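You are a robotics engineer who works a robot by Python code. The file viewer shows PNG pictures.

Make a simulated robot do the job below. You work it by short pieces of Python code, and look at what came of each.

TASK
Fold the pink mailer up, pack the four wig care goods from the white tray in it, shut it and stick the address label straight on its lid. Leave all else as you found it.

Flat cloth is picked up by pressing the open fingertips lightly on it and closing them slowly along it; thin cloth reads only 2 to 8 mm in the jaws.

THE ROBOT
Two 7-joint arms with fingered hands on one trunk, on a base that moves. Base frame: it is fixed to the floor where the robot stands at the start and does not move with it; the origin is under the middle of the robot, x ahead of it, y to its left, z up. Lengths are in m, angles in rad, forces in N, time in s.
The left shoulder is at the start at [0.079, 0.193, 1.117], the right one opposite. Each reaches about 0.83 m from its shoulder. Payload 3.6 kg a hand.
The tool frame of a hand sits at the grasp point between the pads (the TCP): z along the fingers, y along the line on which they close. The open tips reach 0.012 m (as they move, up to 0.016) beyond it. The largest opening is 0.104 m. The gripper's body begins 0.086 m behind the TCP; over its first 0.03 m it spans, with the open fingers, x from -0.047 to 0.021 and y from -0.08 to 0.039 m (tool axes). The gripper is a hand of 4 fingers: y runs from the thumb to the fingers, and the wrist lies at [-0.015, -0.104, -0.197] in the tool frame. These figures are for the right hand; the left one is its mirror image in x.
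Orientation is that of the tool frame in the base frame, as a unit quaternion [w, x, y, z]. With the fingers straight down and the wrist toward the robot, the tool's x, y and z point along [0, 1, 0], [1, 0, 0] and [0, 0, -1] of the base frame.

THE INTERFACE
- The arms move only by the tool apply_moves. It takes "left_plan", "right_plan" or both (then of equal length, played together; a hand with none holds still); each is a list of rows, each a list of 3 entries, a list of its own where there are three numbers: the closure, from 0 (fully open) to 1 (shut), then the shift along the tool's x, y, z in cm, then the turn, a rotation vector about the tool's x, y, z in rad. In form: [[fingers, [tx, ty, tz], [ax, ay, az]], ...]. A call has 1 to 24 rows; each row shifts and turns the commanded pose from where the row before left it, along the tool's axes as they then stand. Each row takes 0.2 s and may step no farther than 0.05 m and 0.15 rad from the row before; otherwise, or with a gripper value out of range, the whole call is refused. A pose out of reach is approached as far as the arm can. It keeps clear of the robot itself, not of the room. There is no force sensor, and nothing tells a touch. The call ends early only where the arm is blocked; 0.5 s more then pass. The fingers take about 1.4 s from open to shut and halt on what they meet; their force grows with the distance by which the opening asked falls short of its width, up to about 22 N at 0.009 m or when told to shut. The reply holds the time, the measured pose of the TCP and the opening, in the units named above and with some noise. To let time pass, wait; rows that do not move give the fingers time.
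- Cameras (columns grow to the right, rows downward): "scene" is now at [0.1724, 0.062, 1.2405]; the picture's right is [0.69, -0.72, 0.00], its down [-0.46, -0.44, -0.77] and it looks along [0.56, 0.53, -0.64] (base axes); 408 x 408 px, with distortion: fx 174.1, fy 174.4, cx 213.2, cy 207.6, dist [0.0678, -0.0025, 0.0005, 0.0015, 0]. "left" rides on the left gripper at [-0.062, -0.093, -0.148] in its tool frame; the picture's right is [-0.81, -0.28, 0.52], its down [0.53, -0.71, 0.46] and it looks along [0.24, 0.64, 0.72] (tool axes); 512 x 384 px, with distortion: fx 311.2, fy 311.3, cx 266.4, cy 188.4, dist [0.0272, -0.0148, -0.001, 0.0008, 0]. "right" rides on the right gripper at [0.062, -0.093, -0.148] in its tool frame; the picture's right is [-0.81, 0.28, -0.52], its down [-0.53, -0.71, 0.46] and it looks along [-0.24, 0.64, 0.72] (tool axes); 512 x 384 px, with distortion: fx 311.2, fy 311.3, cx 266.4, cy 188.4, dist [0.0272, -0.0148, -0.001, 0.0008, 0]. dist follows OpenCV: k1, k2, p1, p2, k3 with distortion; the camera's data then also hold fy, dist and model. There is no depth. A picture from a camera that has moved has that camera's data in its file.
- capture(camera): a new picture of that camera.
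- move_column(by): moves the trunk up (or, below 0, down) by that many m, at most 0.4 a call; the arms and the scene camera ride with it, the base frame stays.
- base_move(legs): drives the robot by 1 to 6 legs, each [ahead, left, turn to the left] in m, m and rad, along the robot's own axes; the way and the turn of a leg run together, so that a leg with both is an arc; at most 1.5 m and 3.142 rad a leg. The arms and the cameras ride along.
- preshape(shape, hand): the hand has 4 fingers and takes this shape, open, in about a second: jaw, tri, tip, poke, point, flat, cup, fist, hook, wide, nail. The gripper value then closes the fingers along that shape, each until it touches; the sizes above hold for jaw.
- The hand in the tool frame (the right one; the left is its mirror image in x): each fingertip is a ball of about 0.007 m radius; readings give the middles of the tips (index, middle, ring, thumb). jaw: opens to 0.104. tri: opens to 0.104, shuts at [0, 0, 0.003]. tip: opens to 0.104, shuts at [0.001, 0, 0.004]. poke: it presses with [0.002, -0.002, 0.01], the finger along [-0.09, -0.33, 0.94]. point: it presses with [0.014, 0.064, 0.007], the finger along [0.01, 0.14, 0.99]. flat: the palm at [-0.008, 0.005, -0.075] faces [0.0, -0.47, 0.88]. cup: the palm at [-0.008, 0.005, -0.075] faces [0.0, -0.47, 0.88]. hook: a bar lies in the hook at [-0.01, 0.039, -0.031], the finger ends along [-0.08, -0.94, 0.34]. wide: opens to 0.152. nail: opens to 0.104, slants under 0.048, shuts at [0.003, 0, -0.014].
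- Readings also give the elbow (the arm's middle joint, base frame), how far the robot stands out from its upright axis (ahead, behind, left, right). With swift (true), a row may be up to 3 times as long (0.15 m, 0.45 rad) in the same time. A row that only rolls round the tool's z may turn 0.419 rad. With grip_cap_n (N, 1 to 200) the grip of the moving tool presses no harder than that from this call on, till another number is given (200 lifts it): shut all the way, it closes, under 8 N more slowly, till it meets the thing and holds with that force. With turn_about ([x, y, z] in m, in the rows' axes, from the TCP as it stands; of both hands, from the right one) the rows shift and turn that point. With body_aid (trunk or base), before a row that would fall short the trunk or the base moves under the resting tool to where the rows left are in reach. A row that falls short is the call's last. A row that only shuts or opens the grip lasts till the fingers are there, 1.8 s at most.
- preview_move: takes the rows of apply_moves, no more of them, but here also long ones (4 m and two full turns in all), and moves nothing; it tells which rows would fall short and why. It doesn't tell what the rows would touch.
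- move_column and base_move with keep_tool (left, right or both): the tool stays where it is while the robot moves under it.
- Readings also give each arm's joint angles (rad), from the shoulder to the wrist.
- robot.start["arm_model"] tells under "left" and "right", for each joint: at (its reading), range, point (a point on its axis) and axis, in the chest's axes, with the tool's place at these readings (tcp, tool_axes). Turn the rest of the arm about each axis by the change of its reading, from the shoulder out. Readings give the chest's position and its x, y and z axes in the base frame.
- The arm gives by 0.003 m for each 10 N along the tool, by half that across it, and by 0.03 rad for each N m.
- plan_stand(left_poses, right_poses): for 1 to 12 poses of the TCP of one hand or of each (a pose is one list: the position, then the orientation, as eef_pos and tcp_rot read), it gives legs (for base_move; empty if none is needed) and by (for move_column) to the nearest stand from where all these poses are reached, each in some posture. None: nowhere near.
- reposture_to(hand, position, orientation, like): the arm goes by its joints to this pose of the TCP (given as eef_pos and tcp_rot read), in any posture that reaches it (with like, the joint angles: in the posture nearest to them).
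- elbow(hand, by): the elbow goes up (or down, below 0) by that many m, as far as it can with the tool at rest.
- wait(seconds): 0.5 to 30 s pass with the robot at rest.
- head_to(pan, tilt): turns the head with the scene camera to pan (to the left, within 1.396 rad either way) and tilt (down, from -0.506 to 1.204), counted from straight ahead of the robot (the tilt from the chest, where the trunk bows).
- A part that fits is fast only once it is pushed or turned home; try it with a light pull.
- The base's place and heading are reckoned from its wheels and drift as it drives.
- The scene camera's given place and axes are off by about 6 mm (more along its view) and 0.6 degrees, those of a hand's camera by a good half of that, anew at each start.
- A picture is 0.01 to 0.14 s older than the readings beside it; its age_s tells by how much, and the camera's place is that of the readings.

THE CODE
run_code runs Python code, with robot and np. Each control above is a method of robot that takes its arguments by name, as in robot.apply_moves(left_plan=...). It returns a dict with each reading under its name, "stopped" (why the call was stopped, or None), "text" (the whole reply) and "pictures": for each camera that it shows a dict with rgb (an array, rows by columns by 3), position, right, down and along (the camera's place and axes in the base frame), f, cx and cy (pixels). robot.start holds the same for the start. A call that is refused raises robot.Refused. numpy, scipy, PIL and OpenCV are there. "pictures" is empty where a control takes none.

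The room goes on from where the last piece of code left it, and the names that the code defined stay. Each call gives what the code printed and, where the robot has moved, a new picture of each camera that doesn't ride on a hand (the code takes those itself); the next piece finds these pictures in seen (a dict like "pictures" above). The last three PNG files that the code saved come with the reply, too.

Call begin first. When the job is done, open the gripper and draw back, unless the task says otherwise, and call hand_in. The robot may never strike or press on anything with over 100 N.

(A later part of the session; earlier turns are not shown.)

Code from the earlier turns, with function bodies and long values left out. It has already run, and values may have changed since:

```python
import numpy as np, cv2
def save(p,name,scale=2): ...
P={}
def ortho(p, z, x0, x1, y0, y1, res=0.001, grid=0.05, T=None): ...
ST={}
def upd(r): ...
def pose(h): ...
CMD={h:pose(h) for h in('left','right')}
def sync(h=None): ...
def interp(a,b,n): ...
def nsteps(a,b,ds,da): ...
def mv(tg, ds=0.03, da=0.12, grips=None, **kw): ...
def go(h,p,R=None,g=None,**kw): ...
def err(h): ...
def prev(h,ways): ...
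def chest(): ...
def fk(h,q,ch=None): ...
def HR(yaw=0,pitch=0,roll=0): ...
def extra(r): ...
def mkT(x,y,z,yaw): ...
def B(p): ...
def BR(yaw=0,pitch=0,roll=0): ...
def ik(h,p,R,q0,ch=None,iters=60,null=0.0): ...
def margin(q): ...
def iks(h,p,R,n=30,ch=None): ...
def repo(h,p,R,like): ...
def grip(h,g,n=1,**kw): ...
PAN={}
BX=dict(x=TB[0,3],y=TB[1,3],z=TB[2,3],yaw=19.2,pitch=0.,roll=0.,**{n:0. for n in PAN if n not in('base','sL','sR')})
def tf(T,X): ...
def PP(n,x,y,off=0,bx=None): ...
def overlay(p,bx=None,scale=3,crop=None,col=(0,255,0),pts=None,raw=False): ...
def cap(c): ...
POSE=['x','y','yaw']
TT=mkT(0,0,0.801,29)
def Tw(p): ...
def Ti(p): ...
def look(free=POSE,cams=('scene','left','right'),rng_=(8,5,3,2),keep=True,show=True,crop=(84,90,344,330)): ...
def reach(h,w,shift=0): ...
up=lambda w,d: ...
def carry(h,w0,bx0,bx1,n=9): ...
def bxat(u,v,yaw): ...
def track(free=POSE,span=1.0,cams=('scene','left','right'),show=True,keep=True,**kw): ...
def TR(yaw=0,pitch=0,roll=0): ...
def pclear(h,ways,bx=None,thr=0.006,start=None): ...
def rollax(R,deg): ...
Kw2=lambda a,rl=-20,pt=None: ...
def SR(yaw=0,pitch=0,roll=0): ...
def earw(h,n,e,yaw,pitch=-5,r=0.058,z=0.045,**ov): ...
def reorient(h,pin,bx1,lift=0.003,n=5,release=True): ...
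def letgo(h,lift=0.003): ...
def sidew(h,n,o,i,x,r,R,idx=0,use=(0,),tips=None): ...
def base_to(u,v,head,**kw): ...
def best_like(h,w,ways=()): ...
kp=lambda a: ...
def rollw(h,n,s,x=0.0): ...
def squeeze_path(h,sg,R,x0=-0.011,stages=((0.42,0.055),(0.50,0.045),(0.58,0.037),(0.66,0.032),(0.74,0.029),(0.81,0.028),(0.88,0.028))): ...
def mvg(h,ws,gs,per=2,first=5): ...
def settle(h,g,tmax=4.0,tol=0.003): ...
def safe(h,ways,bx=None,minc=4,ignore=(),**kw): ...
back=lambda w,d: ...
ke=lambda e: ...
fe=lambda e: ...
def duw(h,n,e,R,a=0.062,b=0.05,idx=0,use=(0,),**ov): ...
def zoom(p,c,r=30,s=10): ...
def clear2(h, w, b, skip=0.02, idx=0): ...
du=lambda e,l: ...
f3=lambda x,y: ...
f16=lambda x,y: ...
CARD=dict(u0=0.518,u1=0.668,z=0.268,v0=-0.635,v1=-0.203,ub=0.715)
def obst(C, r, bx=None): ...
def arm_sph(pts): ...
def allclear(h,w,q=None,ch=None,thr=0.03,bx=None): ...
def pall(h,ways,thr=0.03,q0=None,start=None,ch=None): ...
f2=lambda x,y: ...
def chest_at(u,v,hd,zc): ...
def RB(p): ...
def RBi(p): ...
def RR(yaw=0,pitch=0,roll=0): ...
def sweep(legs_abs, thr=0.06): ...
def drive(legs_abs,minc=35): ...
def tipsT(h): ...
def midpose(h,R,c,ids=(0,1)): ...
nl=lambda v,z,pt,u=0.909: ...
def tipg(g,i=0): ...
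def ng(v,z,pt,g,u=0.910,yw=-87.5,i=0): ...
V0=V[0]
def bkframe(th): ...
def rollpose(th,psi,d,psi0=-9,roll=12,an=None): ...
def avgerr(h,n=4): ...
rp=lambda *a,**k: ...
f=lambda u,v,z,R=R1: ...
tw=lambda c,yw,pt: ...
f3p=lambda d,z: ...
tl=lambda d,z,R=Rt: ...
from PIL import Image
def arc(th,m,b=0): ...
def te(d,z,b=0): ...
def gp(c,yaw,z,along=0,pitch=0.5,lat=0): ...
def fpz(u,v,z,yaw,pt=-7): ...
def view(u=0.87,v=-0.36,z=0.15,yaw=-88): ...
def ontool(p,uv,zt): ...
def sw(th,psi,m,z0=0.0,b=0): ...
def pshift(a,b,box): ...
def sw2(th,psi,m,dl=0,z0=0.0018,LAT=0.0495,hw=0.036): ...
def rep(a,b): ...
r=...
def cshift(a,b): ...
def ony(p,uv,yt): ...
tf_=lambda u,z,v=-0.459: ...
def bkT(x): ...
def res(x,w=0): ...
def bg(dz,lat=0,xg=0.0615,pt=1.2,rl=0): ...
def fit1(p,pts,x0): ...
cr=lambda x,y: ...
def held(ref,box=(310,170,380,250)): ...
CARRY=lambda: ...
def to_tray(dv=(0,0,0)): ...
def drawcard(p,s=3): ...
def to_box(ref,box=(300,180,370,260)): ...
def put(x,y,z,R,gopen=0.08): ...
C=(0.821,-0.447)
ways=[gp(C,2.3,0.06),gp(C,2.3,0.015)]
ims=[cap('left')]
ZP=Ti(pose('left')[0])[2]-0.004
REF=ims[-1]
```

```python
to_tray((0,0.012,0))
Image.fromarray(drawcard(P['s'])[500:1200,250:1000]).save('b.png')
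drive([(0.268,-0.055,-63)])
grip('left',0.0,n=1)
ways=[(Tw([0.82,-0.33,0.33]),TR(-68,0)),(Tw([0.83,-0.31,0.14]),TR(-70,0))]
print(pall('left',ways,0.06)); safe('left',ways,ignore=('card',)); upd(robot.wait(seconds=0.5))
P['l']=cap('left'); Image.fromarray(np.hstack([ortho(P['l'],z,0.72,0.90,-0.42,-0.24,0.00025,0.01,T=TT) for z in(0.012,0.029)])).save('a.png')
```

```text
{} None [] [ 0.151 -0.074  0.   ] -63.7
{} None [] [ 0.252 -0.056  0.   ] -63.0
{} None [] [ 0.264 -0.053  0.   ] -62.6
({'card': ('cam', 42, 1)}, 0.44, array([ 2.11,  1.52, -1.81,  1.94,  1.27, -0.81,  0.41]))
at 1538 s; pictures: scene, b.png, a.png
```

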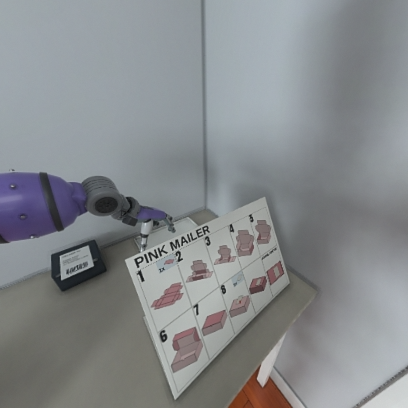

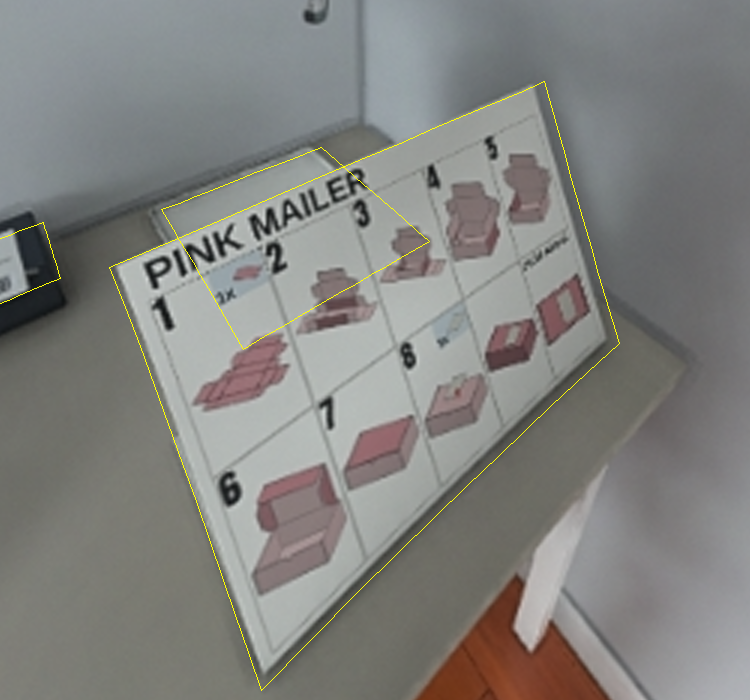

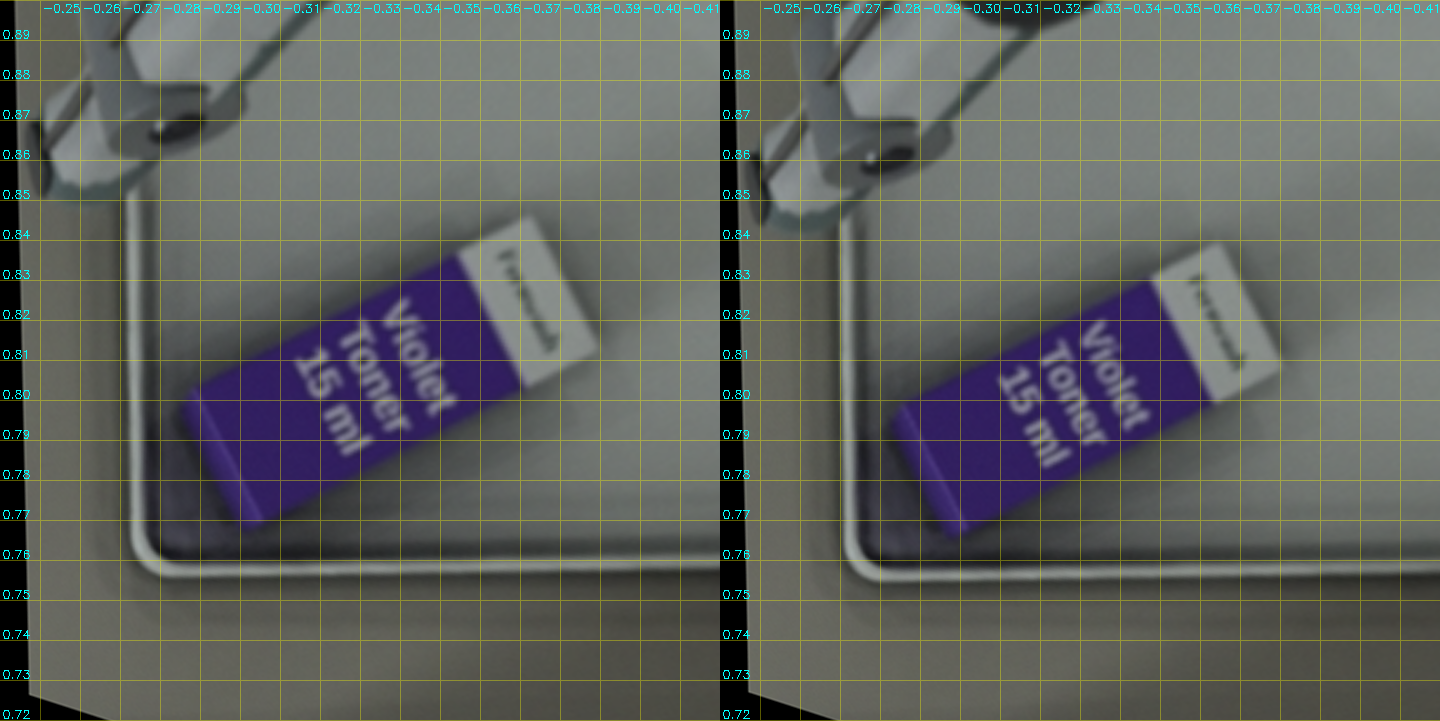

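```python
C=(0.8036,-0.3335)
def gq(c,yaw,z,lat=0,rl=0):
    a=np.radians(yaw); return (Tw([c[0]-lat*np.sin(a),c[1]+lat*np.cos(a),z]),TR(yaw-90,0.5,rl))
ways=[gq(C,27.3,0.07,-0.002),gq(C,27.3,0.0205,-0.002)]
print(pall('left',ways,0.05)); print(prev('left',ways)[:40])
mv({'left':ways[:1]}); print(err('left')[0],tipsT('left')[[0,1,3]]); P['l']=cap('left'); save(P['l'],'a.png')
```

```text
({'card': ('cam', 14, 0), 'table': ('f1', 10, 1)}, 0.56, array([ 1.75,  1.33, -1.8 ,  1.87,  0.72, -0.65,  1.03]))
every row is in reach
left fingertips at
[-0.4  1.   1.9] [[ 0.8239 -0.3911  0.0695]
 [ 0.8388 -0.3829  0.0678]
 [ 0.7769 -0.2806  0.07  ]]
at 1539 s; pictures: scene, a.png
```

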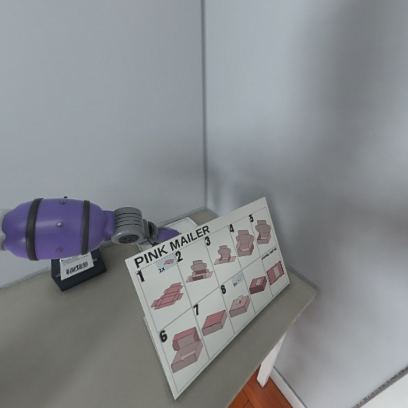

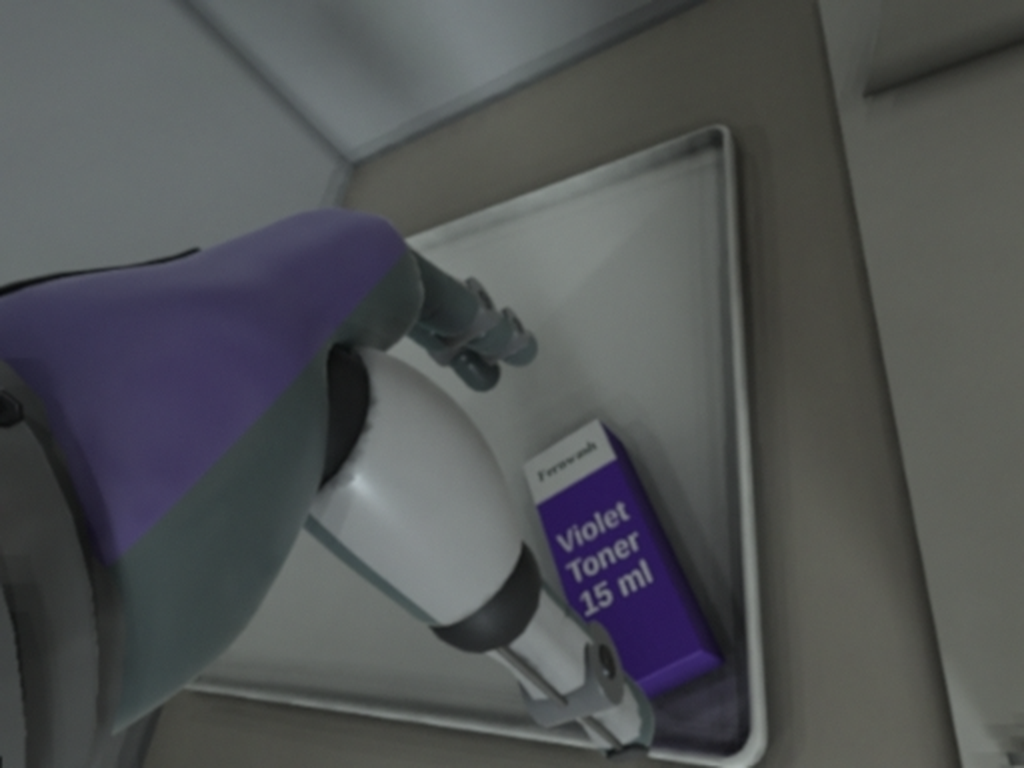

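```python
mv({'left':[gq(C,27.3,0.020,-0.003)]},ds=0.008); print(tipsT('left')[[0,1,3]],err('left')[0]); ims=[cap('left')]
grip('left',1.0,n=1,grip_cap_n=12); upd(robot.wait(seconds=0.6)); print(ST['left_width'],tipsT('left')[[0,1,3]]); ims.append(cap('left')); ZP=Ti(pose('left')[0])[2]-0.004
go('left',*up(CMD['left'],0.02),ds=0.006); go('left',Tw([0.85,-0.35,0.07]),TR(-68,0.5),ds=0.015); upd(robot.wait(seconds=0.6)); ims.append(cap('left')); print(ST['left_width'],ZP)
Image.fromarray(np.hstack([cv2.resize(p['rgb'][120:384,170:430],None,fx=2.4,fy=2.4,interpolation=cv2.INTER_CUBIC) for p in ims])).save('b.png'); REF=ims[-1]
assert 0.075<ST['left_width']<0.095
safe('left',[(Tw([0.875,-0.33,0.19]),TR(-85,0))],ignore=('card',)); upd(robot.wait(seconds=0.5)); TRAYEND=cap('left')
Image.fromarray(np.hstack([ortho(p,0.011,0.68,1.07,-0.60,-0.22,res=0.0005,grid=0.02,T=TT) for p in(V0,TRAYEND)])).save('c.png')
```

```text
[[ 0.8231 -0.3931  0.0194]
 [ 0.838  -0.385   0.0177]
 [ 0.7761 -0.2826  0.0197]] [-0.9 -0.6  1.7]
0.0849 [[ 0.8197 -0.3841  0.0184]
 [ 0.8343 -0.3766  0.0189]
 [ 0.7823 -0.2923  0.0188]]
0.0848 0.01790000000000003
at 1548 s; pictures: scene, b.png, c.png
```

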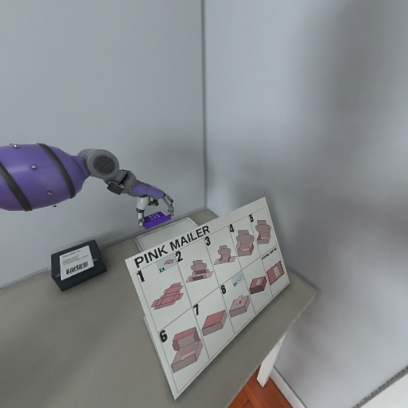

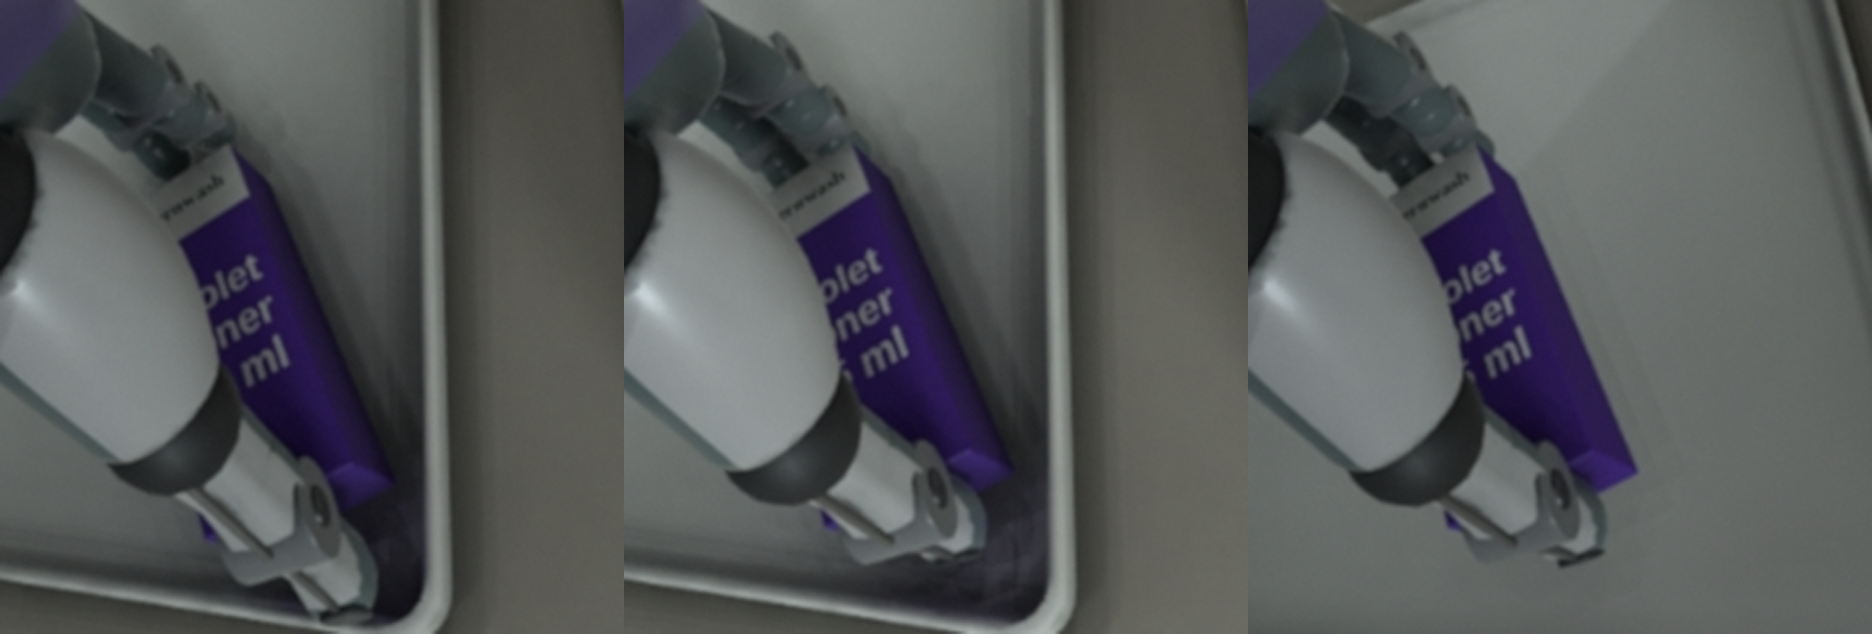

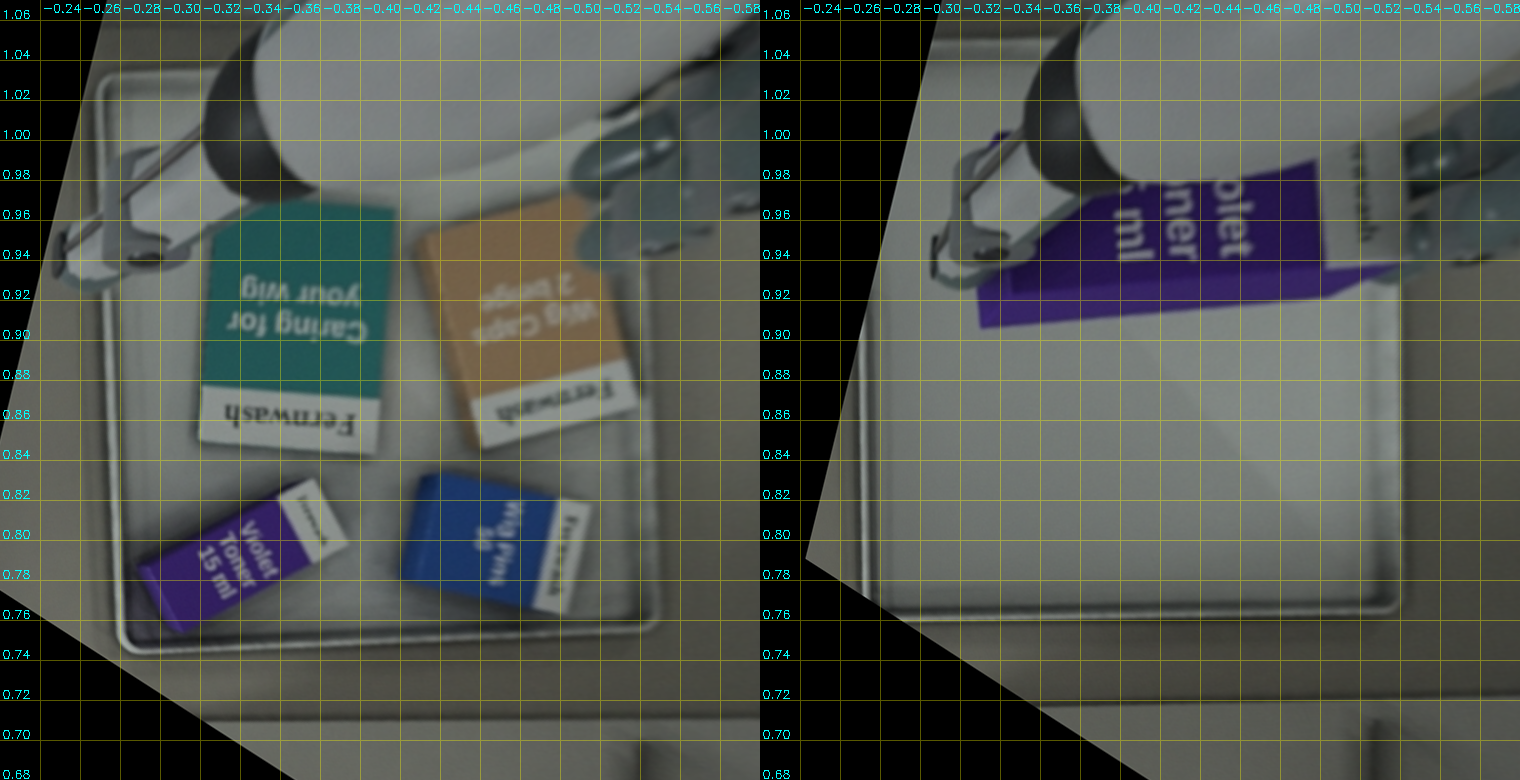

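```python
ways=[(Tw([0.87,-0.36,0.33]),TR(-68,0)),CARRY()]
print(pall('left',ways,0.05)); safe('left',ways,ignore=('card',),ds=0.025,da=0.08); print(held(REF,(255,200,300,280)))
OUT=[(0.15,-0.06,-63),(0.15,-0.06,0),(0.13,0.085,0)]
drive(OUT); upd(robot.head_to(pan=0.25,tilt=0.75)); print(held(REF,(255,200,300,280)))
track(POSE,1.0,cams=('scene','left'),show=False); b=look(POSE+['lid'],cams=('scene','left'),rng_=(4,3,2),show=False)
Image.fromarray(np.hstack([overlay(P['s'],b,4,(130,130,270,280))[:600],overlay(P['l'],b,2)[168:,300:]])).save('a.png')
for y,rl in((0.060,0),(0.060,3),(0.058,5)):
    R=BR(0,0.5,rl); ws=[(B([-0.035,y*0.7,0.36]),R),(B([-0.010,y*0.9,0.22]),R),(B([0,y,0.11]),R),(B([0,y,0.021]),R)]; print(y,rl,pclear('left',ws,thr=0.025))
```

```text
({}, 0.44, array([ 2.47,  1.02, -1.42,  1.84,  1.45, -1.57,  0.81]))
(0.0848, array([ 0.02, -0.1 ], dtype=float32))
{} None [] [0.126 0.08  0.   ] 3.0
(0.0846, array([0.48, 0.26], dtype=float32))
{'x': 0.4105, 'y': 0.5352, 'yaw': 51.8} n 685 med 0.47
{'x': 0.4103, 'y': 0.5349, 'yaw': 51.8, 'lid': 5.9} n 692 med 0.49
0.06 0 {'duL': ('palm', 11, 2), 'lid': ('f0', 23, 2), 'F': ('th', 22, 3), 'K': ('f0', 23, 3), 'base': ('f1', 10, 3), 'sL': ('palm', 19, 3), 'iL': ('palm', 19, 3), 'table': ('f1', 13, 3), 'keL': ('palm', 24, 3), 'oL': ('palm', 25, 3)}
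0.06 3 {'duL': ('palm', 15, 2), 'lid': ('f0', 23, 2), 'F': ('th', 22, 3), 'K': ('f0', 23, 3), 'base': ('f0', 10, 3), 'table': ('f0', 13, 3), 'sL': ('palm', 23, 3), 'iL': ('palm', 23, 3)}
0.058 5 {'lid': ('f0', 23, 2), 'duL': ('palm', 19, 2), 'F': ('th', 22, 3), 'K': ('f0', 23, 3), 'base': ('f0', 10, 3), 'table': ('f0', 12, 3)}
at 1560 s; pictures: scene, a.png
```

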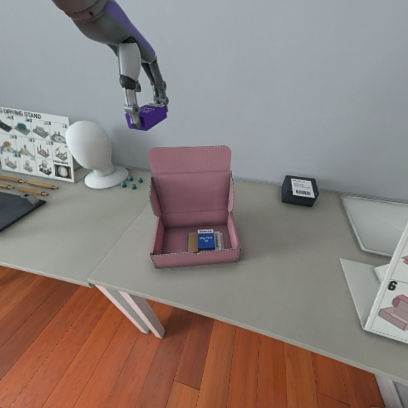

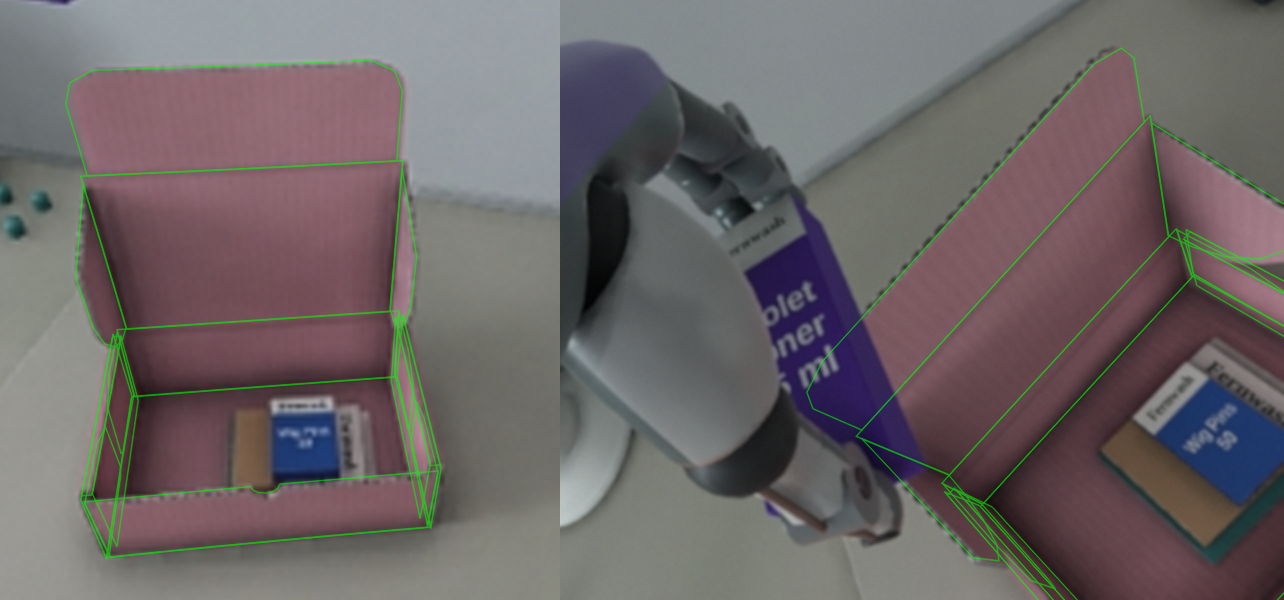

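```python
put(-0.001,0.058,0.0215,BR(-1,0.5,3),gopen=0.02)
```

```text
{'duL': ('palm', 17, 2), 'F': ('th', 22, 3)}
[-0.3  1.3  1.8] [[0.0491, 0.0505, 0.0193], [0.0493, 0.0673, 0.0199], [-0.0498, 0.0599, 0.0204]]
0.0957
at 1577 s; pictures: scene, a.png, b.png
```

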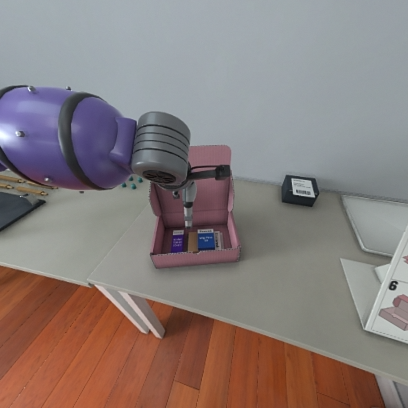

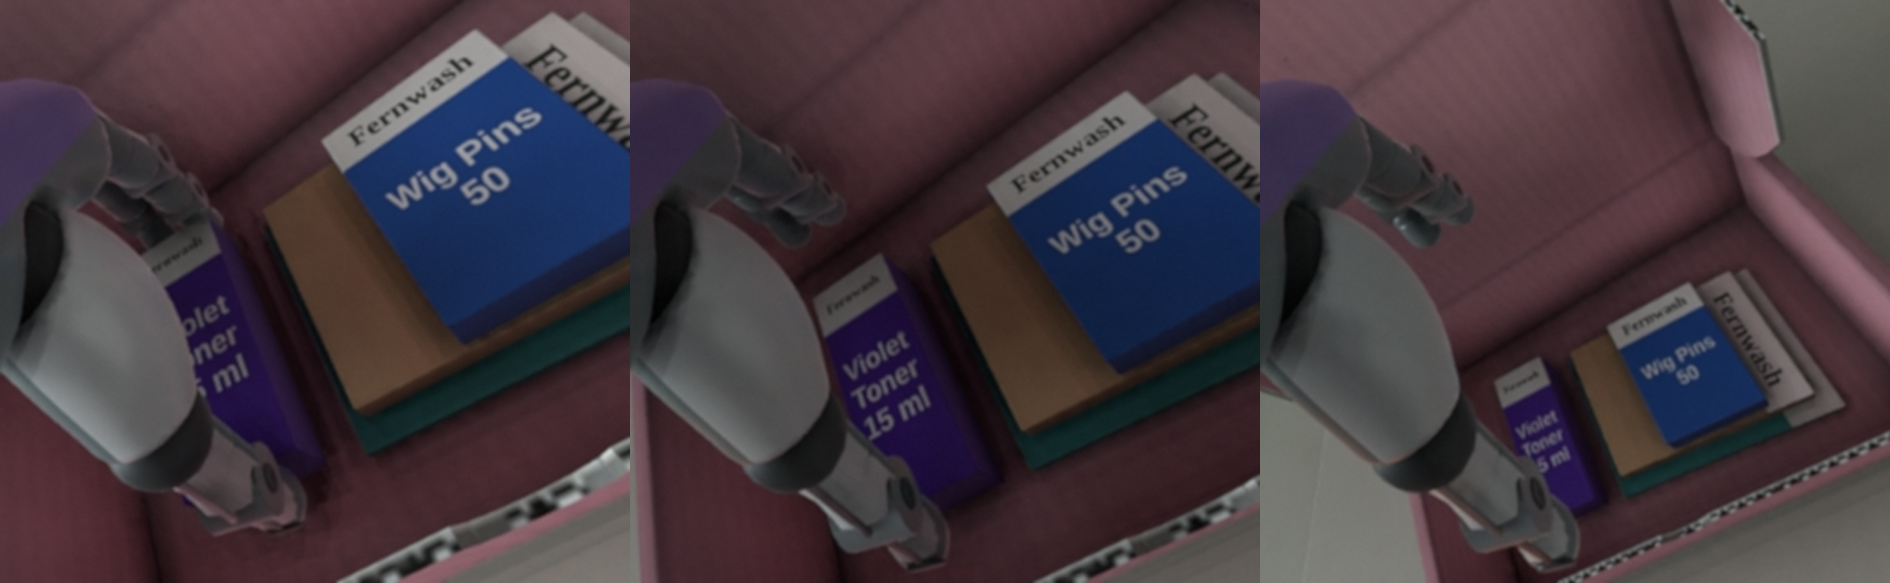

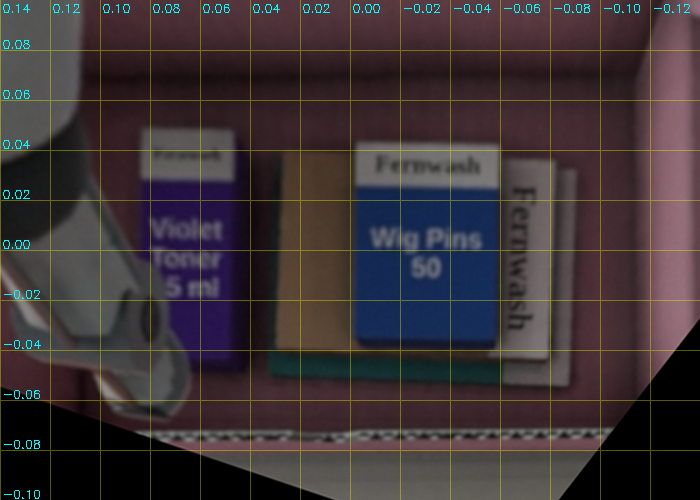

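```python
for n in('base','F','K','lid','tuck'): print(n,{k:(np.round(x,4).tolist() if hasattr(x,'__len__') and not isinstance(x,str) else x) for k,x in PAN[n].items()})
print(Ti(B([0,0,0])),BX,ST['right_joint angles'],ST['left_joint angles'],ST['right_shape'])
```

```text
base {'par': None, 'pt': [0.0, 0.0, 0.0], 'ax': [0.0, 0.0, 0.0], 'poly': [[-0.079, -0.125, 0.0], [0.079, -0.125, 0.0], [0.079, 0.125, 0.0], [-0.079, 0.125, 0.0]]}
F {'par': 'base', 'pt': [-0.079, 0.0, 0.0], 'ax': [0.0, 1.0, 0.0], 'poly': [[-0.079, -0.1225, 0.0], [-0.079, 0.1225, 0.0], [-0.16, 0.1225, 0.0], [-0.16, 0.01, 0.0], [-0.155, 0.0087, 0.0], [-0.1513, 0.005, 0.0], [-0.15, 0.0, 0.0], [-0.1513, -0.005, 0.0], [-0.155, -0.0087, 0.0], [-0.16, -0.01, 0.0], [-0.16, -0.1225, 0.0]]}
K {'par': 'base', 'pt': [0.079, 0.0, 0.0], 'ax': [0.0, -1.0, 0.0], 'poly': [[0.079, -0.1225, 0.0], [0.16, -0.1225, 0.0], [0.16, 0.1225, 0.0], [0.079, 0.1225, 0.0]]}
lid {'par': 'K', 'pt': [0.16, 0.0, 0.0], 'ax': [0.0, -1.0, 0.0], 'poly': [[0.16, -0.1145, 0.0], [0.314, -0.1145, 0.0], [0.314, 0.1145, 0.0], [0.16, 0.1145, 0.0]]}
tuck {'par': 'lid', 'pt': [0.314, 0.0, 0.0], 'ax': [0.0, -1.0, 0.0], 'poly': [[0.314, -0.11, 0.0], [0.368, -0.11, 0.0], [0.382, -0.104, 0.0], [0.39, -0.088, 0.0], [0.39, 0.088, 0.0], [0.382, 0.104, 0.0], [0.368, 0.11, 0.0], [0.314, 0.11, 0.0]]}
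[0.61814833 0.2688913  0.0027    ] {'x': np.float64(0.41028362050818434), 'y': np.float64(0.5348618809948011), 'z': 0.8025, 'yaw': np.float64(51.77093495234975), 'pitch': 0, 'roll': 0.0, 'F': np.float64(87.93637726020911), 'K': 85.5, 'lid': np.float64(5.9308660531703445), 'tuck': 0.0, 'feL': 90, 'keL': 90, 'duL': 90, 'oL': 90, 'iL': 180, 'feR': 90, 'keR': 90, 'duR': 90, 'oR': 90, 'iR': 180} [-0.531, 0.374, 1.241, 2.349, 1.936, -1.684, -1.267] [2.154, 0.888, -1.637, 2.269, 1.002, -1.641, 1.712] jaw
at 1577 s; pictures: none, as the robot has not moved
```

```python
def jtips(h,g):
    s=1 if h=='right' else -1; y=0.059-0.052*g
    return np.array([[0.006*s,y,0.0035],[-0.011*s,y,0.004],[-0.028*s,y+0.001,0],[0,-y-0.001,0.0025]])
HX,HZ,LL,LT=0.083,0.080,0.154,0.076
def mech(al,be,H=None):
    H=np.array([HX,HZ]) if H is None else H; a=np.radians(al); f=np.radians(be-al)
    C=H+LL*np.array([-np.cos(a),np.sin(a)]); d=np.array([-np.cos(f),-np.sin(f)]); n=np.array([-np.sin(f),np.cos(f)])
    return C,d,n
def ontuck(al,be,rho,gap=0,H=None):
    C,d,n=mech(al,be,H); p=C+rho*d+(0.0085+gap)*n; return p
def poseat(bx,h,xz,y,idx,g,yaw=0,pt=0,rl=0):
    T=mkT(bx['x'],bx['y'],bx['z'],bx['yaw']); R=T[:3,:3]@HR(yaw,pt,rl)
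    return (tf(T,[xz[0],y,xz[1]])-R@jtips(h,g)[idx],R)
def keyposes(bx,ry=0,ly=0,lp=25):
    Rr=[poseat(bx,'right',ontuck(al,0,rho),0,1,0,ry,5) for al,rho in((88,0.06),(60,0.035),(30,0.03),(0,0.03))]
    Rr+=[poseat(bx,'right',ontuck(al,be,0.057),0,3,0,ry,pt) for al,be,pt in((1,0,22),(6,55,26),(15,84,26),(29,104,26))]
    Ll=[poseat(bx,'left',(HX+0.0085,HZ-0.012),0,3,0.62,180+ly,p) for p in(lp,lp+20)]
    return Rr,Ll
def chat(u,v,hd,z):
    c,Rc=chest(); x,y,th=ST['robot x, y, heading']; D=mkT(*Tw([u,v,0])[:2],0,29+hd)@np.linalg.inv(mkT(x,y,0,np.degrees(th)))
    c2=tf(D,c); c2[2]=z; return c2,D[:3,:3]@Rc
def chain(h,ws,ch):
    best=None
    for q,m,pts in iks(h,*ws[0],6,ch)[:3]:
        mm=m; cur=ws[0]; qq=q; ok=True; ez=9
        for w in ws[1:]:
            for x in interp(cur,w,nsteps(cur,w,0.05,0.25)):
                qq,e,pts=ik(h,*x,qq,ch,iters=20,null=0.5); mm=min(mm,margin(qq)); ok&=e<0.003; ez=min(ez,Ti(pts[3])[2])
            cur=w
        r=(bool(ok),round(float(mm),2),np.round(q,1).tolist(),round(float(ez),2))
        if best is None or r[:2]>best[:2]: best=r
    return best
bx1=bxat(0.63,0.25,90)
for st in((0.15,0.25,0,1.19),(0.15,0.25,0,1.29),(0.20,0.25,0,1.25),(0.15,0.20,0,1.25)):
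    ch=chat(*st)
    for ry,ly in((0,0),(-20,20)):
        Rr,Ll=keyposes(bx1,ry,ly); print(st,ry,chain('right',Rr,ch),chain('left',Ll,ch))
```

```text
(0.15, 0.25, 0, 1.19) 0 (True, 0.7, [2.0, 0.5, -1.1, 1.7, 1.8, -1.3, -0.4], 0.22) (True, 0.67, [1.1, 0.6, -0.6, 1.6, 1.8, -1.3, -1.1], 0.15)
(0.15, 0.25, 0, 1.19) -20 (True, 0.46, [2.0, 0.6, -1.2, 1.9, 1.6, -1.2, 0.1], 0.24) (True, 0.69, [1.8, 1.0, -1.7, 1.8, -0.8, 0.3, 2.0], 0.24)
(0.15, 0.25, 0, 1.29) 0 None (True, 0.59, [1.0, 0.5, -0.6, 1.3, 1.7, -1.2, -1.4], 0.23)
(0.15, 0.25, 0, 1.29) -20 (True, 0.46, [1.7, 0.6, -1.1, 2.0, 1.3, -1.2, 0.1], 0.28) (True, 0.93, [1.5, 0.9, -1.6, 1.6, -0.6, 0.3, 1.6], 0.29)
(0.2, 0.25, 0, 1.25) 0 (True, 0.5, [1.8, 0.6, -1.1, 2.0, 1.7, -1.2, -0.3], 0.26) (True, 0.84, [1.2, 0.9, -1.1, 1.7, -1.1, 0.9, 1.8], 0.25)
(0.2, 0.25, 0, 1.25) -20 (True, 0.25, [1.8, 0.6, -1.2, 2.2, 1.4, -1.2, 0.3], 0.28) (True, 0.62, [0.6, 0.5, -0.2, 1.9, 1.3, -1.1, -0.9], 0.15)
(0.15, 0.2, 0, 1.25) 0 (True, 0.73, [1.8, 0.4, -1.2, 1.7, 1.7, -1.2, -0.4], 0.25) (True, 0.81, [1.5, 0.9, -1.5, 1.4, -0.6, 0.9, 1.5], 0.29)
(0.15, 0.2, 0, 1.25) -20 (True, 0.47, [1.8, 0.4, -1.2, 1.9, 1.3, -1.2, 0.2], 0.26) (True, 0.86, [1.5, 1.0, -1.5, 1.7, -0.7, 0.5, 1.7], 0.28)
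at 1577 s; pictures: none, as the robot has not moved
```

```python
CARD.update(u0=0.517,u1=0.672,v0=-0.625,v1=-0.19)
safe('left',[(B([-0.08,0.06,0.26]),BR(-15,5,0)),(RB([0.36,0.27,1.08]),RR(-25,10))])
drive([(0.15,0.22,0)])
r=upd(robot.move_column(by=0.05)); sync(); print(r['stopped'],extra(r),ST['chest position'])
ways=[(RB([0.24,-0.33,1.06]),RR(55,10)),(RB([0.35,-0.18,1.10]),RR(40,5))]
print(pall('right',ways,0.08),prev('right',ways)[:60]); safe('right',ways,ignore=('card',))
print(ST['right_joint angles'],Ti(ST['right_elbow']),ST['left_joint angles'],Ti(ST['left_elbow']))
upd(robot.head_to(pan=0.05,tilt=0.75))
track(POSE,1.0,cams=('scene','right'),show=False); b=look(POSE+['lid'],rng_=(4,3,2)); print(Ti(B([0,0,0])),BX['yaw']-29)
```

```text
Traceback (most recent call last):
  File "code260", line 3, in <module>
    safe('left',[(B([-0.08,0.06,0.26]),BR(-15,5,0)),(RB([0.36,0.27,1.08]),RR(-25,10))])
    ~~~~^^^^^^^^^^^^^^^^^^^^^^^^^^^^^^^^^^^^^^^^^^^^^^^^^^^^^^^^^^^^^^^^^^^^^^^^^^^^^^^
  File "code90", line 5, in safe
    if c or not s.startswith('every'): raise RuntimeError('%s not safe: %s %s'%(h,c,s.split('\n')[0]))
                                       ^^^^^^^^^^^^^^^^^^^^^^^^^^^^^^^^^^^^^^^^^^^^^^^^^^^^^^^^^^^^^^^
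RuntimeError: left not safe: {} left hand would fall short: row 1, 2 (row 1: joint 4 at its end (1 is at the shoulder); short by 0.018 m and 0.052 rad; another posture of the arm reaches the last pose; with body_aid the robot looks for a place from which the rows are in reach)
at 1579 s; pictures: scene
```

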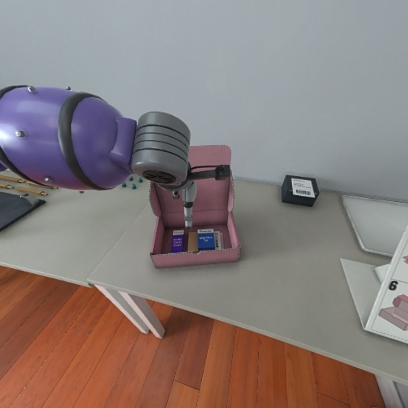

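```python
ways=[(B([-0.035,0.01,0.29]),BR(-20,5,0)),(RB([0.46,0.30,1.12]),RR(-50,10)),(RB([0.40,0.30,1.06]),RR(-75,20))]
print([reach('left',w) for w in ways],pclear('left',ways,thr=0.04),prev('left',ways)[:150])
safe('left',ways); print(ST['left_joint angles'],Ti(ST['left_elbow']))
drive([(0.15,0.22,0)])
r=upd(robot.move_column(by=0.05)); sync(); print(r['stopped'],extra(r),ST['chest position'])
ways=[(RB([0.26,-0.33,1.06]),RR(55,10)),(RB([0.38,-0.18,1.10]),RR(50,5))]
print([reach('right',w) for w in ways],pall('right',ways,0.08),prev('right',ways)[:160]); safe('right',ways,ignore=('card',))
print(ST['right_joint angles'],Ti(ST['right_elbow']),ST['left_joint angles'],Ti(ST['left_elbow']))
upd(robot.head_to(pan=0.05,tilt=0.75))
track(POSE,1.0,cams=('scene','right'),show=False); b=look(POSE+['lid'],rng_=(4,3,2)); print(Ti(B([0,0,0])),BX['yaw']-29)
```

```text
[0.297, 0.405, 0.411] {'tuck': ('f1', 37, 1)} every row is in reach
left fingertips at the last pose, as now bent (base frame): [[0.286, 0.556, 1.077], [0.299, 0.568, 1.076], [0.25, 0.635, 1.11], 
[1.984, 1.597, -1.431, 1.838, 2.505, -1.196, -1.215] [0.18628192 0.59224452 0.3872    ]
{} None [] [0.146 0.226 0.   ] 0.0
None [] [0.0479, 0.2847, 1.2427]
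[0.294, 0.281] ({}, 0.09, array([-0.39,  1.74,  0.92,  2.37,  1.71, -0.85,  0.08])) every row is in reach
right fingertips at the last pose, as now bent (base frame): [[0.442, 0.353, 1.101], [0.459, 0.351, 1.1], [0.476, 0.349, 1.104], [0.426, 0
[-0.34, 1.758, 0.859, 2.377, 1.707, -0.831, 0.089] [ 0.26463321 -0.27154285  0.4856    ] [1.752, 1.548, -1.302, 1.787, 2.494, -1.197, -1.22] [0.23391913 0.72933842 0.4344    ]
{'x': 0.4097, 'y': 0.5331, 'yaw': 52.1} n 924 med 0.56
{'x': 0.4092, 'y': 0.5343, 'yaw': 52.1, 'lid': 6.7} n 1287 med 0.73
[0.61687922 0.26891989 0.0027    ] 23.085634699768825
at 1597 s; pictures: scene, a.png, b.png
```

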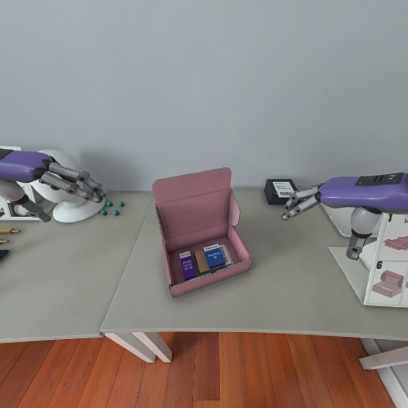

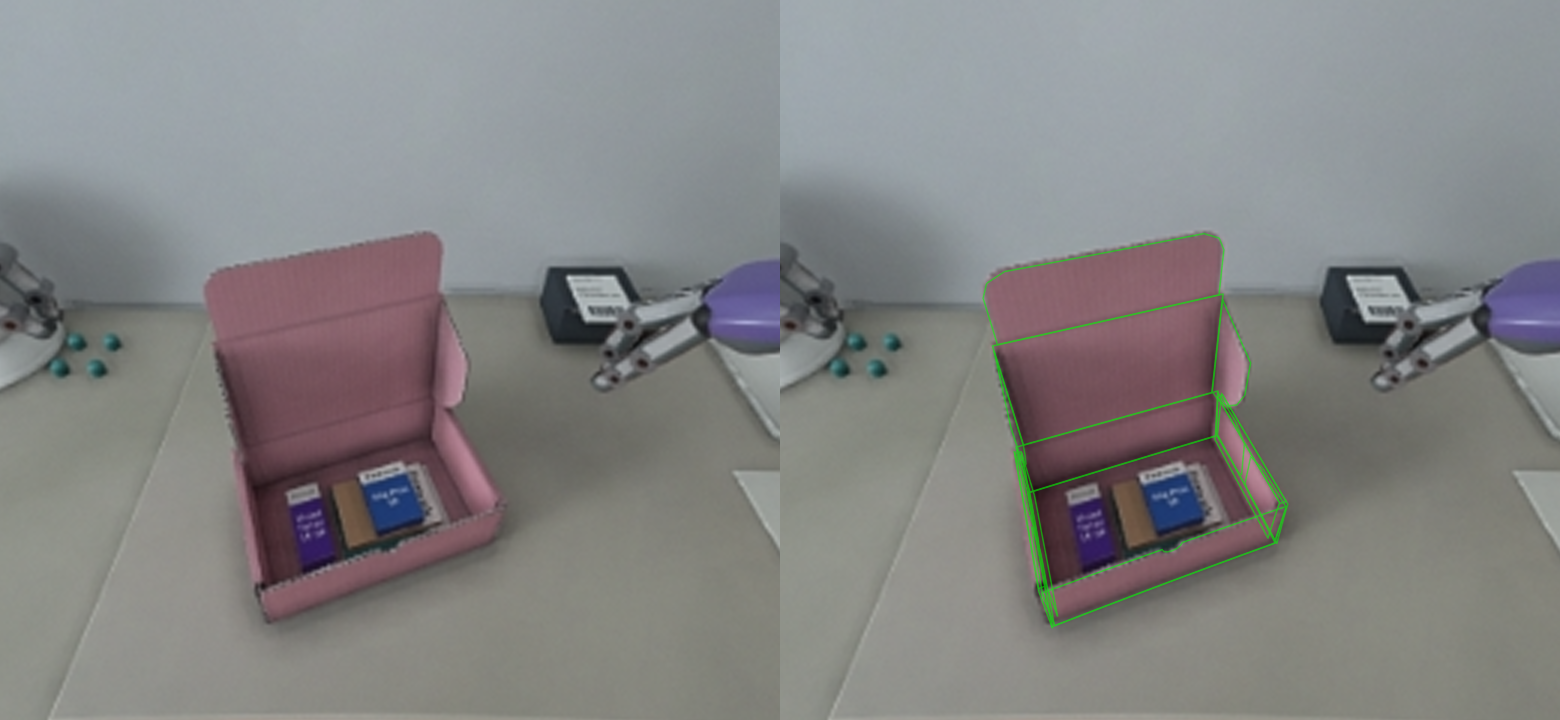

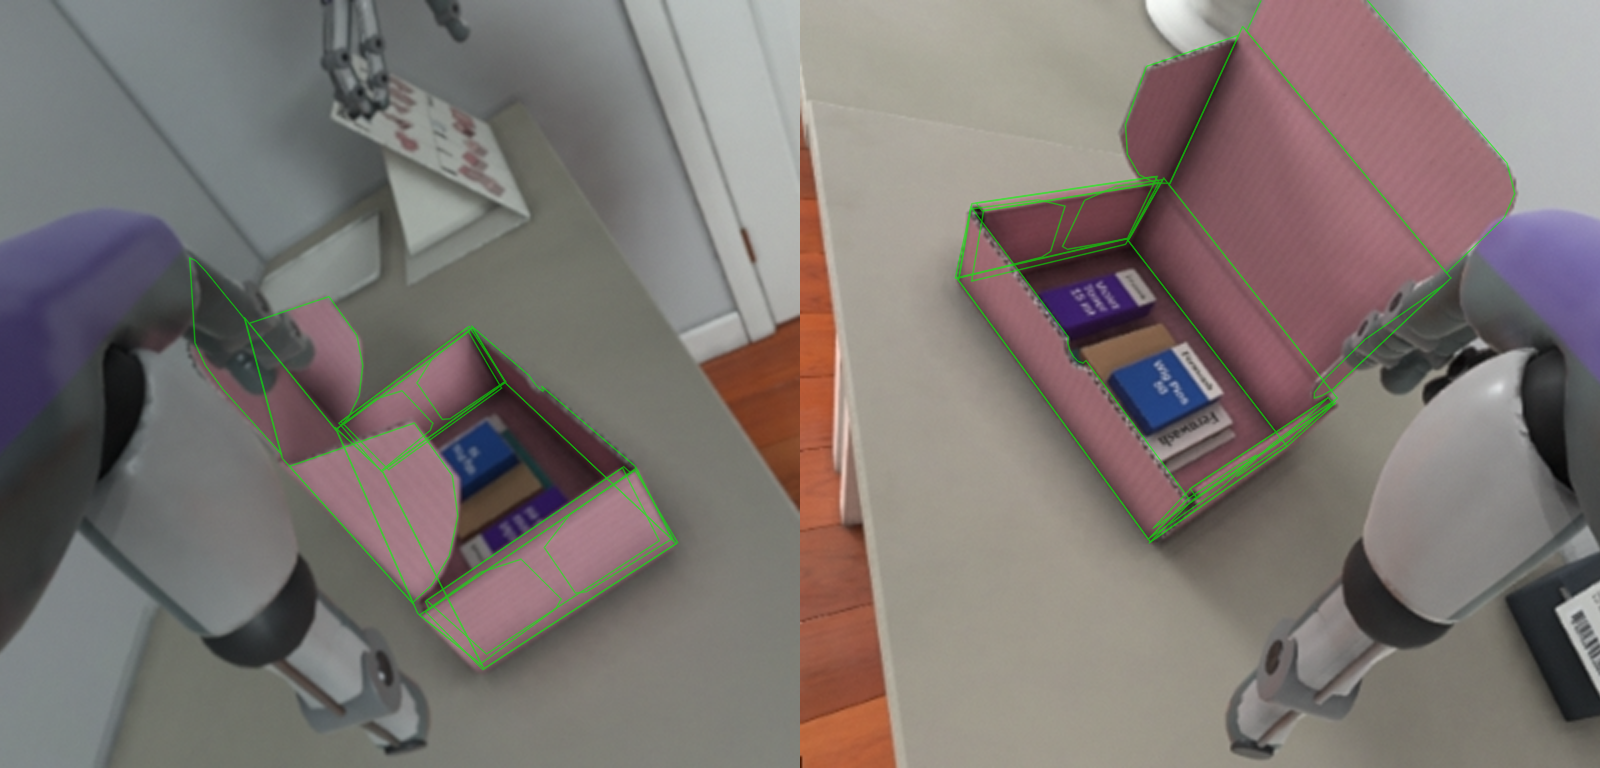

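```python
grip('right',0.5,n=2,grip_cap_n=200)
pin=(PP('F',-0.133,0.004,-0.0015),BR(0,0)); bx1=bxat(0.635,0.26,94)
ws=[up(pin,0.11),pin]+carry('right',up(pin,0.003),BX,bx1,8)
print([reach('right',w) for w in ws]); print(pclear('right',ws[:2],thr=0.015)); print(prev('right',ws)[:200])
print(pall('right',ws,0.06))
```

```text
[0.302, 0.345, 0.346, 0.355, 0.369, 0.389, 0.412, 0.438, 0.466, 0.495]
{}
right hand would fall short: row 1, 2, 3, 4, 5, 9, 10 (row 1: joint 1, 2 at its end (1 is at the shoulder); short by 0.019 m and 0.035 rad; another posture of the arm reaches the last pose; with body_
({'ikfail': (9, 0.107), 'box': ('th', -8, 6), 'table': ('f1', 46, 1)}, 0.01, array([-1.11,  2.56,  0.79,  1.43, -0.42,  0.55,  1.65]))
at 1602 s; pictures: scene
```

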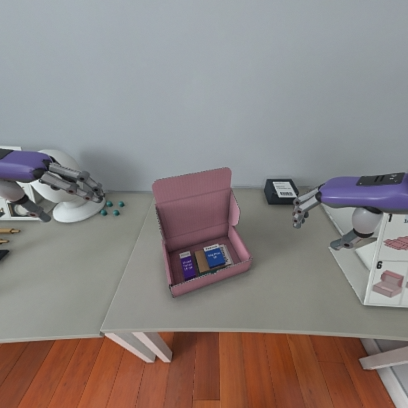

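```python
r=upd(robot.elbow(hand='right',by=-0.22)); print(r['stopped'],extra(r),ST['right_joint angles'],Ti(ST['right_elbow']),err('right'))
print(prev('right',ws)[:200]); print(pall('right',ws,0.06))
```

```text
None ['right hand out of reach, approached as far as the arm can: row 1'] [-1.007, 1.714, 1.604, 2.374, 1.681, -0.974, 0.101] [ 0.27479191 -0.27054245  0.4446    ] (array([-1.1, -0.5, -1.4]), array([-0.3,  0.6,  0.1]))
right hand would fall short: row 1, 2, 3, 4, 5, 9, 10 (row 1: joint 1, 2 at its end (1 is at the shoulder); short by 0.019 m and 0.035 rad; another posture of the arm reaches the last pose; with body_
({'ikfail': (9, 0.107), 'box': ('th', -8, 6), 'table': ('f1', 46, 1)}, 0.01, array([-1.08,  2.56,  0.78,  1.45, -0.42,  0.54,  1.66]))
at 1606 s; pictures: scene
```

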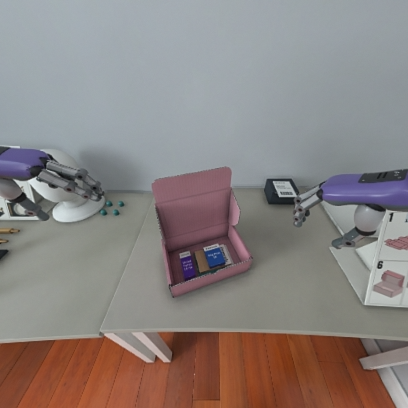

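```python
def jpath(h,q1,thr=0.1):
    q0=np.array(ST[h+'_joint angles']); out={}; dev=0
    for t in np.linspace(0,1,25):
        q=q0+(np.array(q1)-q0)*t; p,R,pts,_=fk(h,q); dev=max(dev,np.linalg.norm(p-CMD[h][0]))
        for n,(part,d) in allclear(h,(p,R),q,thr=thr).items():
            if n not in out or d<out[n][1]: out[n]=(part,d)
    return round(dev,3),out
q1,e,pts=ik('right',*CMD['right'],[2.1,1.3,-1.5,2.37,1.68,-0.97,0.1]); print(np.round(q1,2),e,Ti(pts[3]),jpath('right',q1))
print(pall('right',ws,0.06,q0=q1))
```

```text
[ 2.1   1.43 -1.5   2.37  1.67 -0.98  0.1 ] 1.313717451859427e-07 [ 0.27227539 -0.27294889  0.44385179] (np.float64(0.044), {})
({'box': ('th', -8, 6), 'table': ('f1', 46, 1), 'ikfail': (9, 0.009)}, 0.01, array([ 2.15,  0.32, -2.56,  1.43,  0.01,  0.53,  1.35]))
at 1606 s; pictures: none, as the robot has not moved
```

```python
repo('right',*CMD['right'],q1)
r=upd(robot.elbow(hand='right',by=-0.14)); print(r['stopped'],extra(r),ST['right_joint angles'],Ti(ST['right_elbow']),err('right'))
print(prev('right',ws)[:200]); print(pall('right',ws,0.06))
```

```text
right None [] [-1.075, 1.709, 1.649, 2.37, 1.667, -0.963, 0.089] (array([0. , 0.3, 0.3]), array([-0. ,  0.1,  0. ]))
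None ['right hand out of reach, approached as far as the arm can: row 1'] [-1.077, 1.709, 1.651, 2.37, 1.667, -0.963, 0.089] [ 0.27094652 -0.27149798  0.4464    ] (array([0.1, 0.1, 0.3]), array([0.2, 0.1, 0. ]))
right hand would fall short: row 1, 2, 3, 4, 5, 9, 10 (row 1: joint 1, 2 at its end (1 is at the shoulder); short by 0.019 m and 0.035 rad; another posture of the arm reaches the last pose; with body_
({'ikfail': (9, 0.106), 'box': ('th', -8, 6), 'table': ('f1', 46, 1)}, 0.01, array([-1.11,  2.56,  0.79,  1.43, -0.43,  0.55,  1.65]))
at 1614 s; pictures: scene
```

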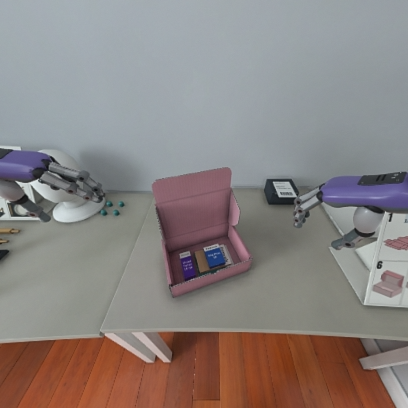

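```python
w=(RB([0.44,-0.12,1.04]),RR(50,5)); print(Ti(w[0]),reach('right',w))
for o in best_like('right',w,ws): print(o, jpath('right',o[3]))
```

```text
[0.58591046 0.10608652 0.2402    ] 0.322
(True, 0.18, 0.78, array([ 1.31,  1.02, -0.84,  2.21,  1.28, -1.16,  0.18]), array([ 0.36, -0.22,  0.34])) (np.float64(0.103), {'box': ('f1', 71)})
(False, 0.01, 0.11, array([-0.54,  2.16,  0.76,  2.21,  1.44, -0.47,  0.38]), array([ 0.36, -0.22,  0.53])) (np.float64(0.104), {'box': ('f1', 71)})
(False, 0.01, 0.04, array([-0.25,  2.51,  0.3 ,  2.21, -1.85,  0.04, -2.42]), array([ 0.37, -0.14,  0.63])) (np.float64(0.24), {'box': ('f2', 66)})
at 1614 s; pictures: none, as the robot has not moved
```

```python
repo('right',*w,[1.31,1.02,-0.84,2.21,1.28,-1.16,0.18]); print(Ti(ST['right_elbow']))
print(prev('right',ws)[:200]); print(pall('right',ws,0.06))
```

```text
right None [] [1.279, 1.004, -0.808, 2.211, 1.269, -1.185, 0.175] (array([ 0.4, -0.7,  0.4]), array([ 0.2, -0.1,  0. ]))
[ 0.35700139 -0.21938416  0.3354    ]
every row is in reach
right fingertips at the last pose, as now bent (base frame): [[0.448, 0.488, 0.855], [0.462, 0.498, 0.855], [0.475, 0.507, 0.859], [0.489, 0.435, 0.856]]
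({'box': ('th', -8, 6), 'table': ('f1', 46, 1)}, 0.18, array([ 1.45,  0.58, -1.38,  1.41,  1.73, -1.02, -1.02]))
at 1621 s; pictures: scene
```

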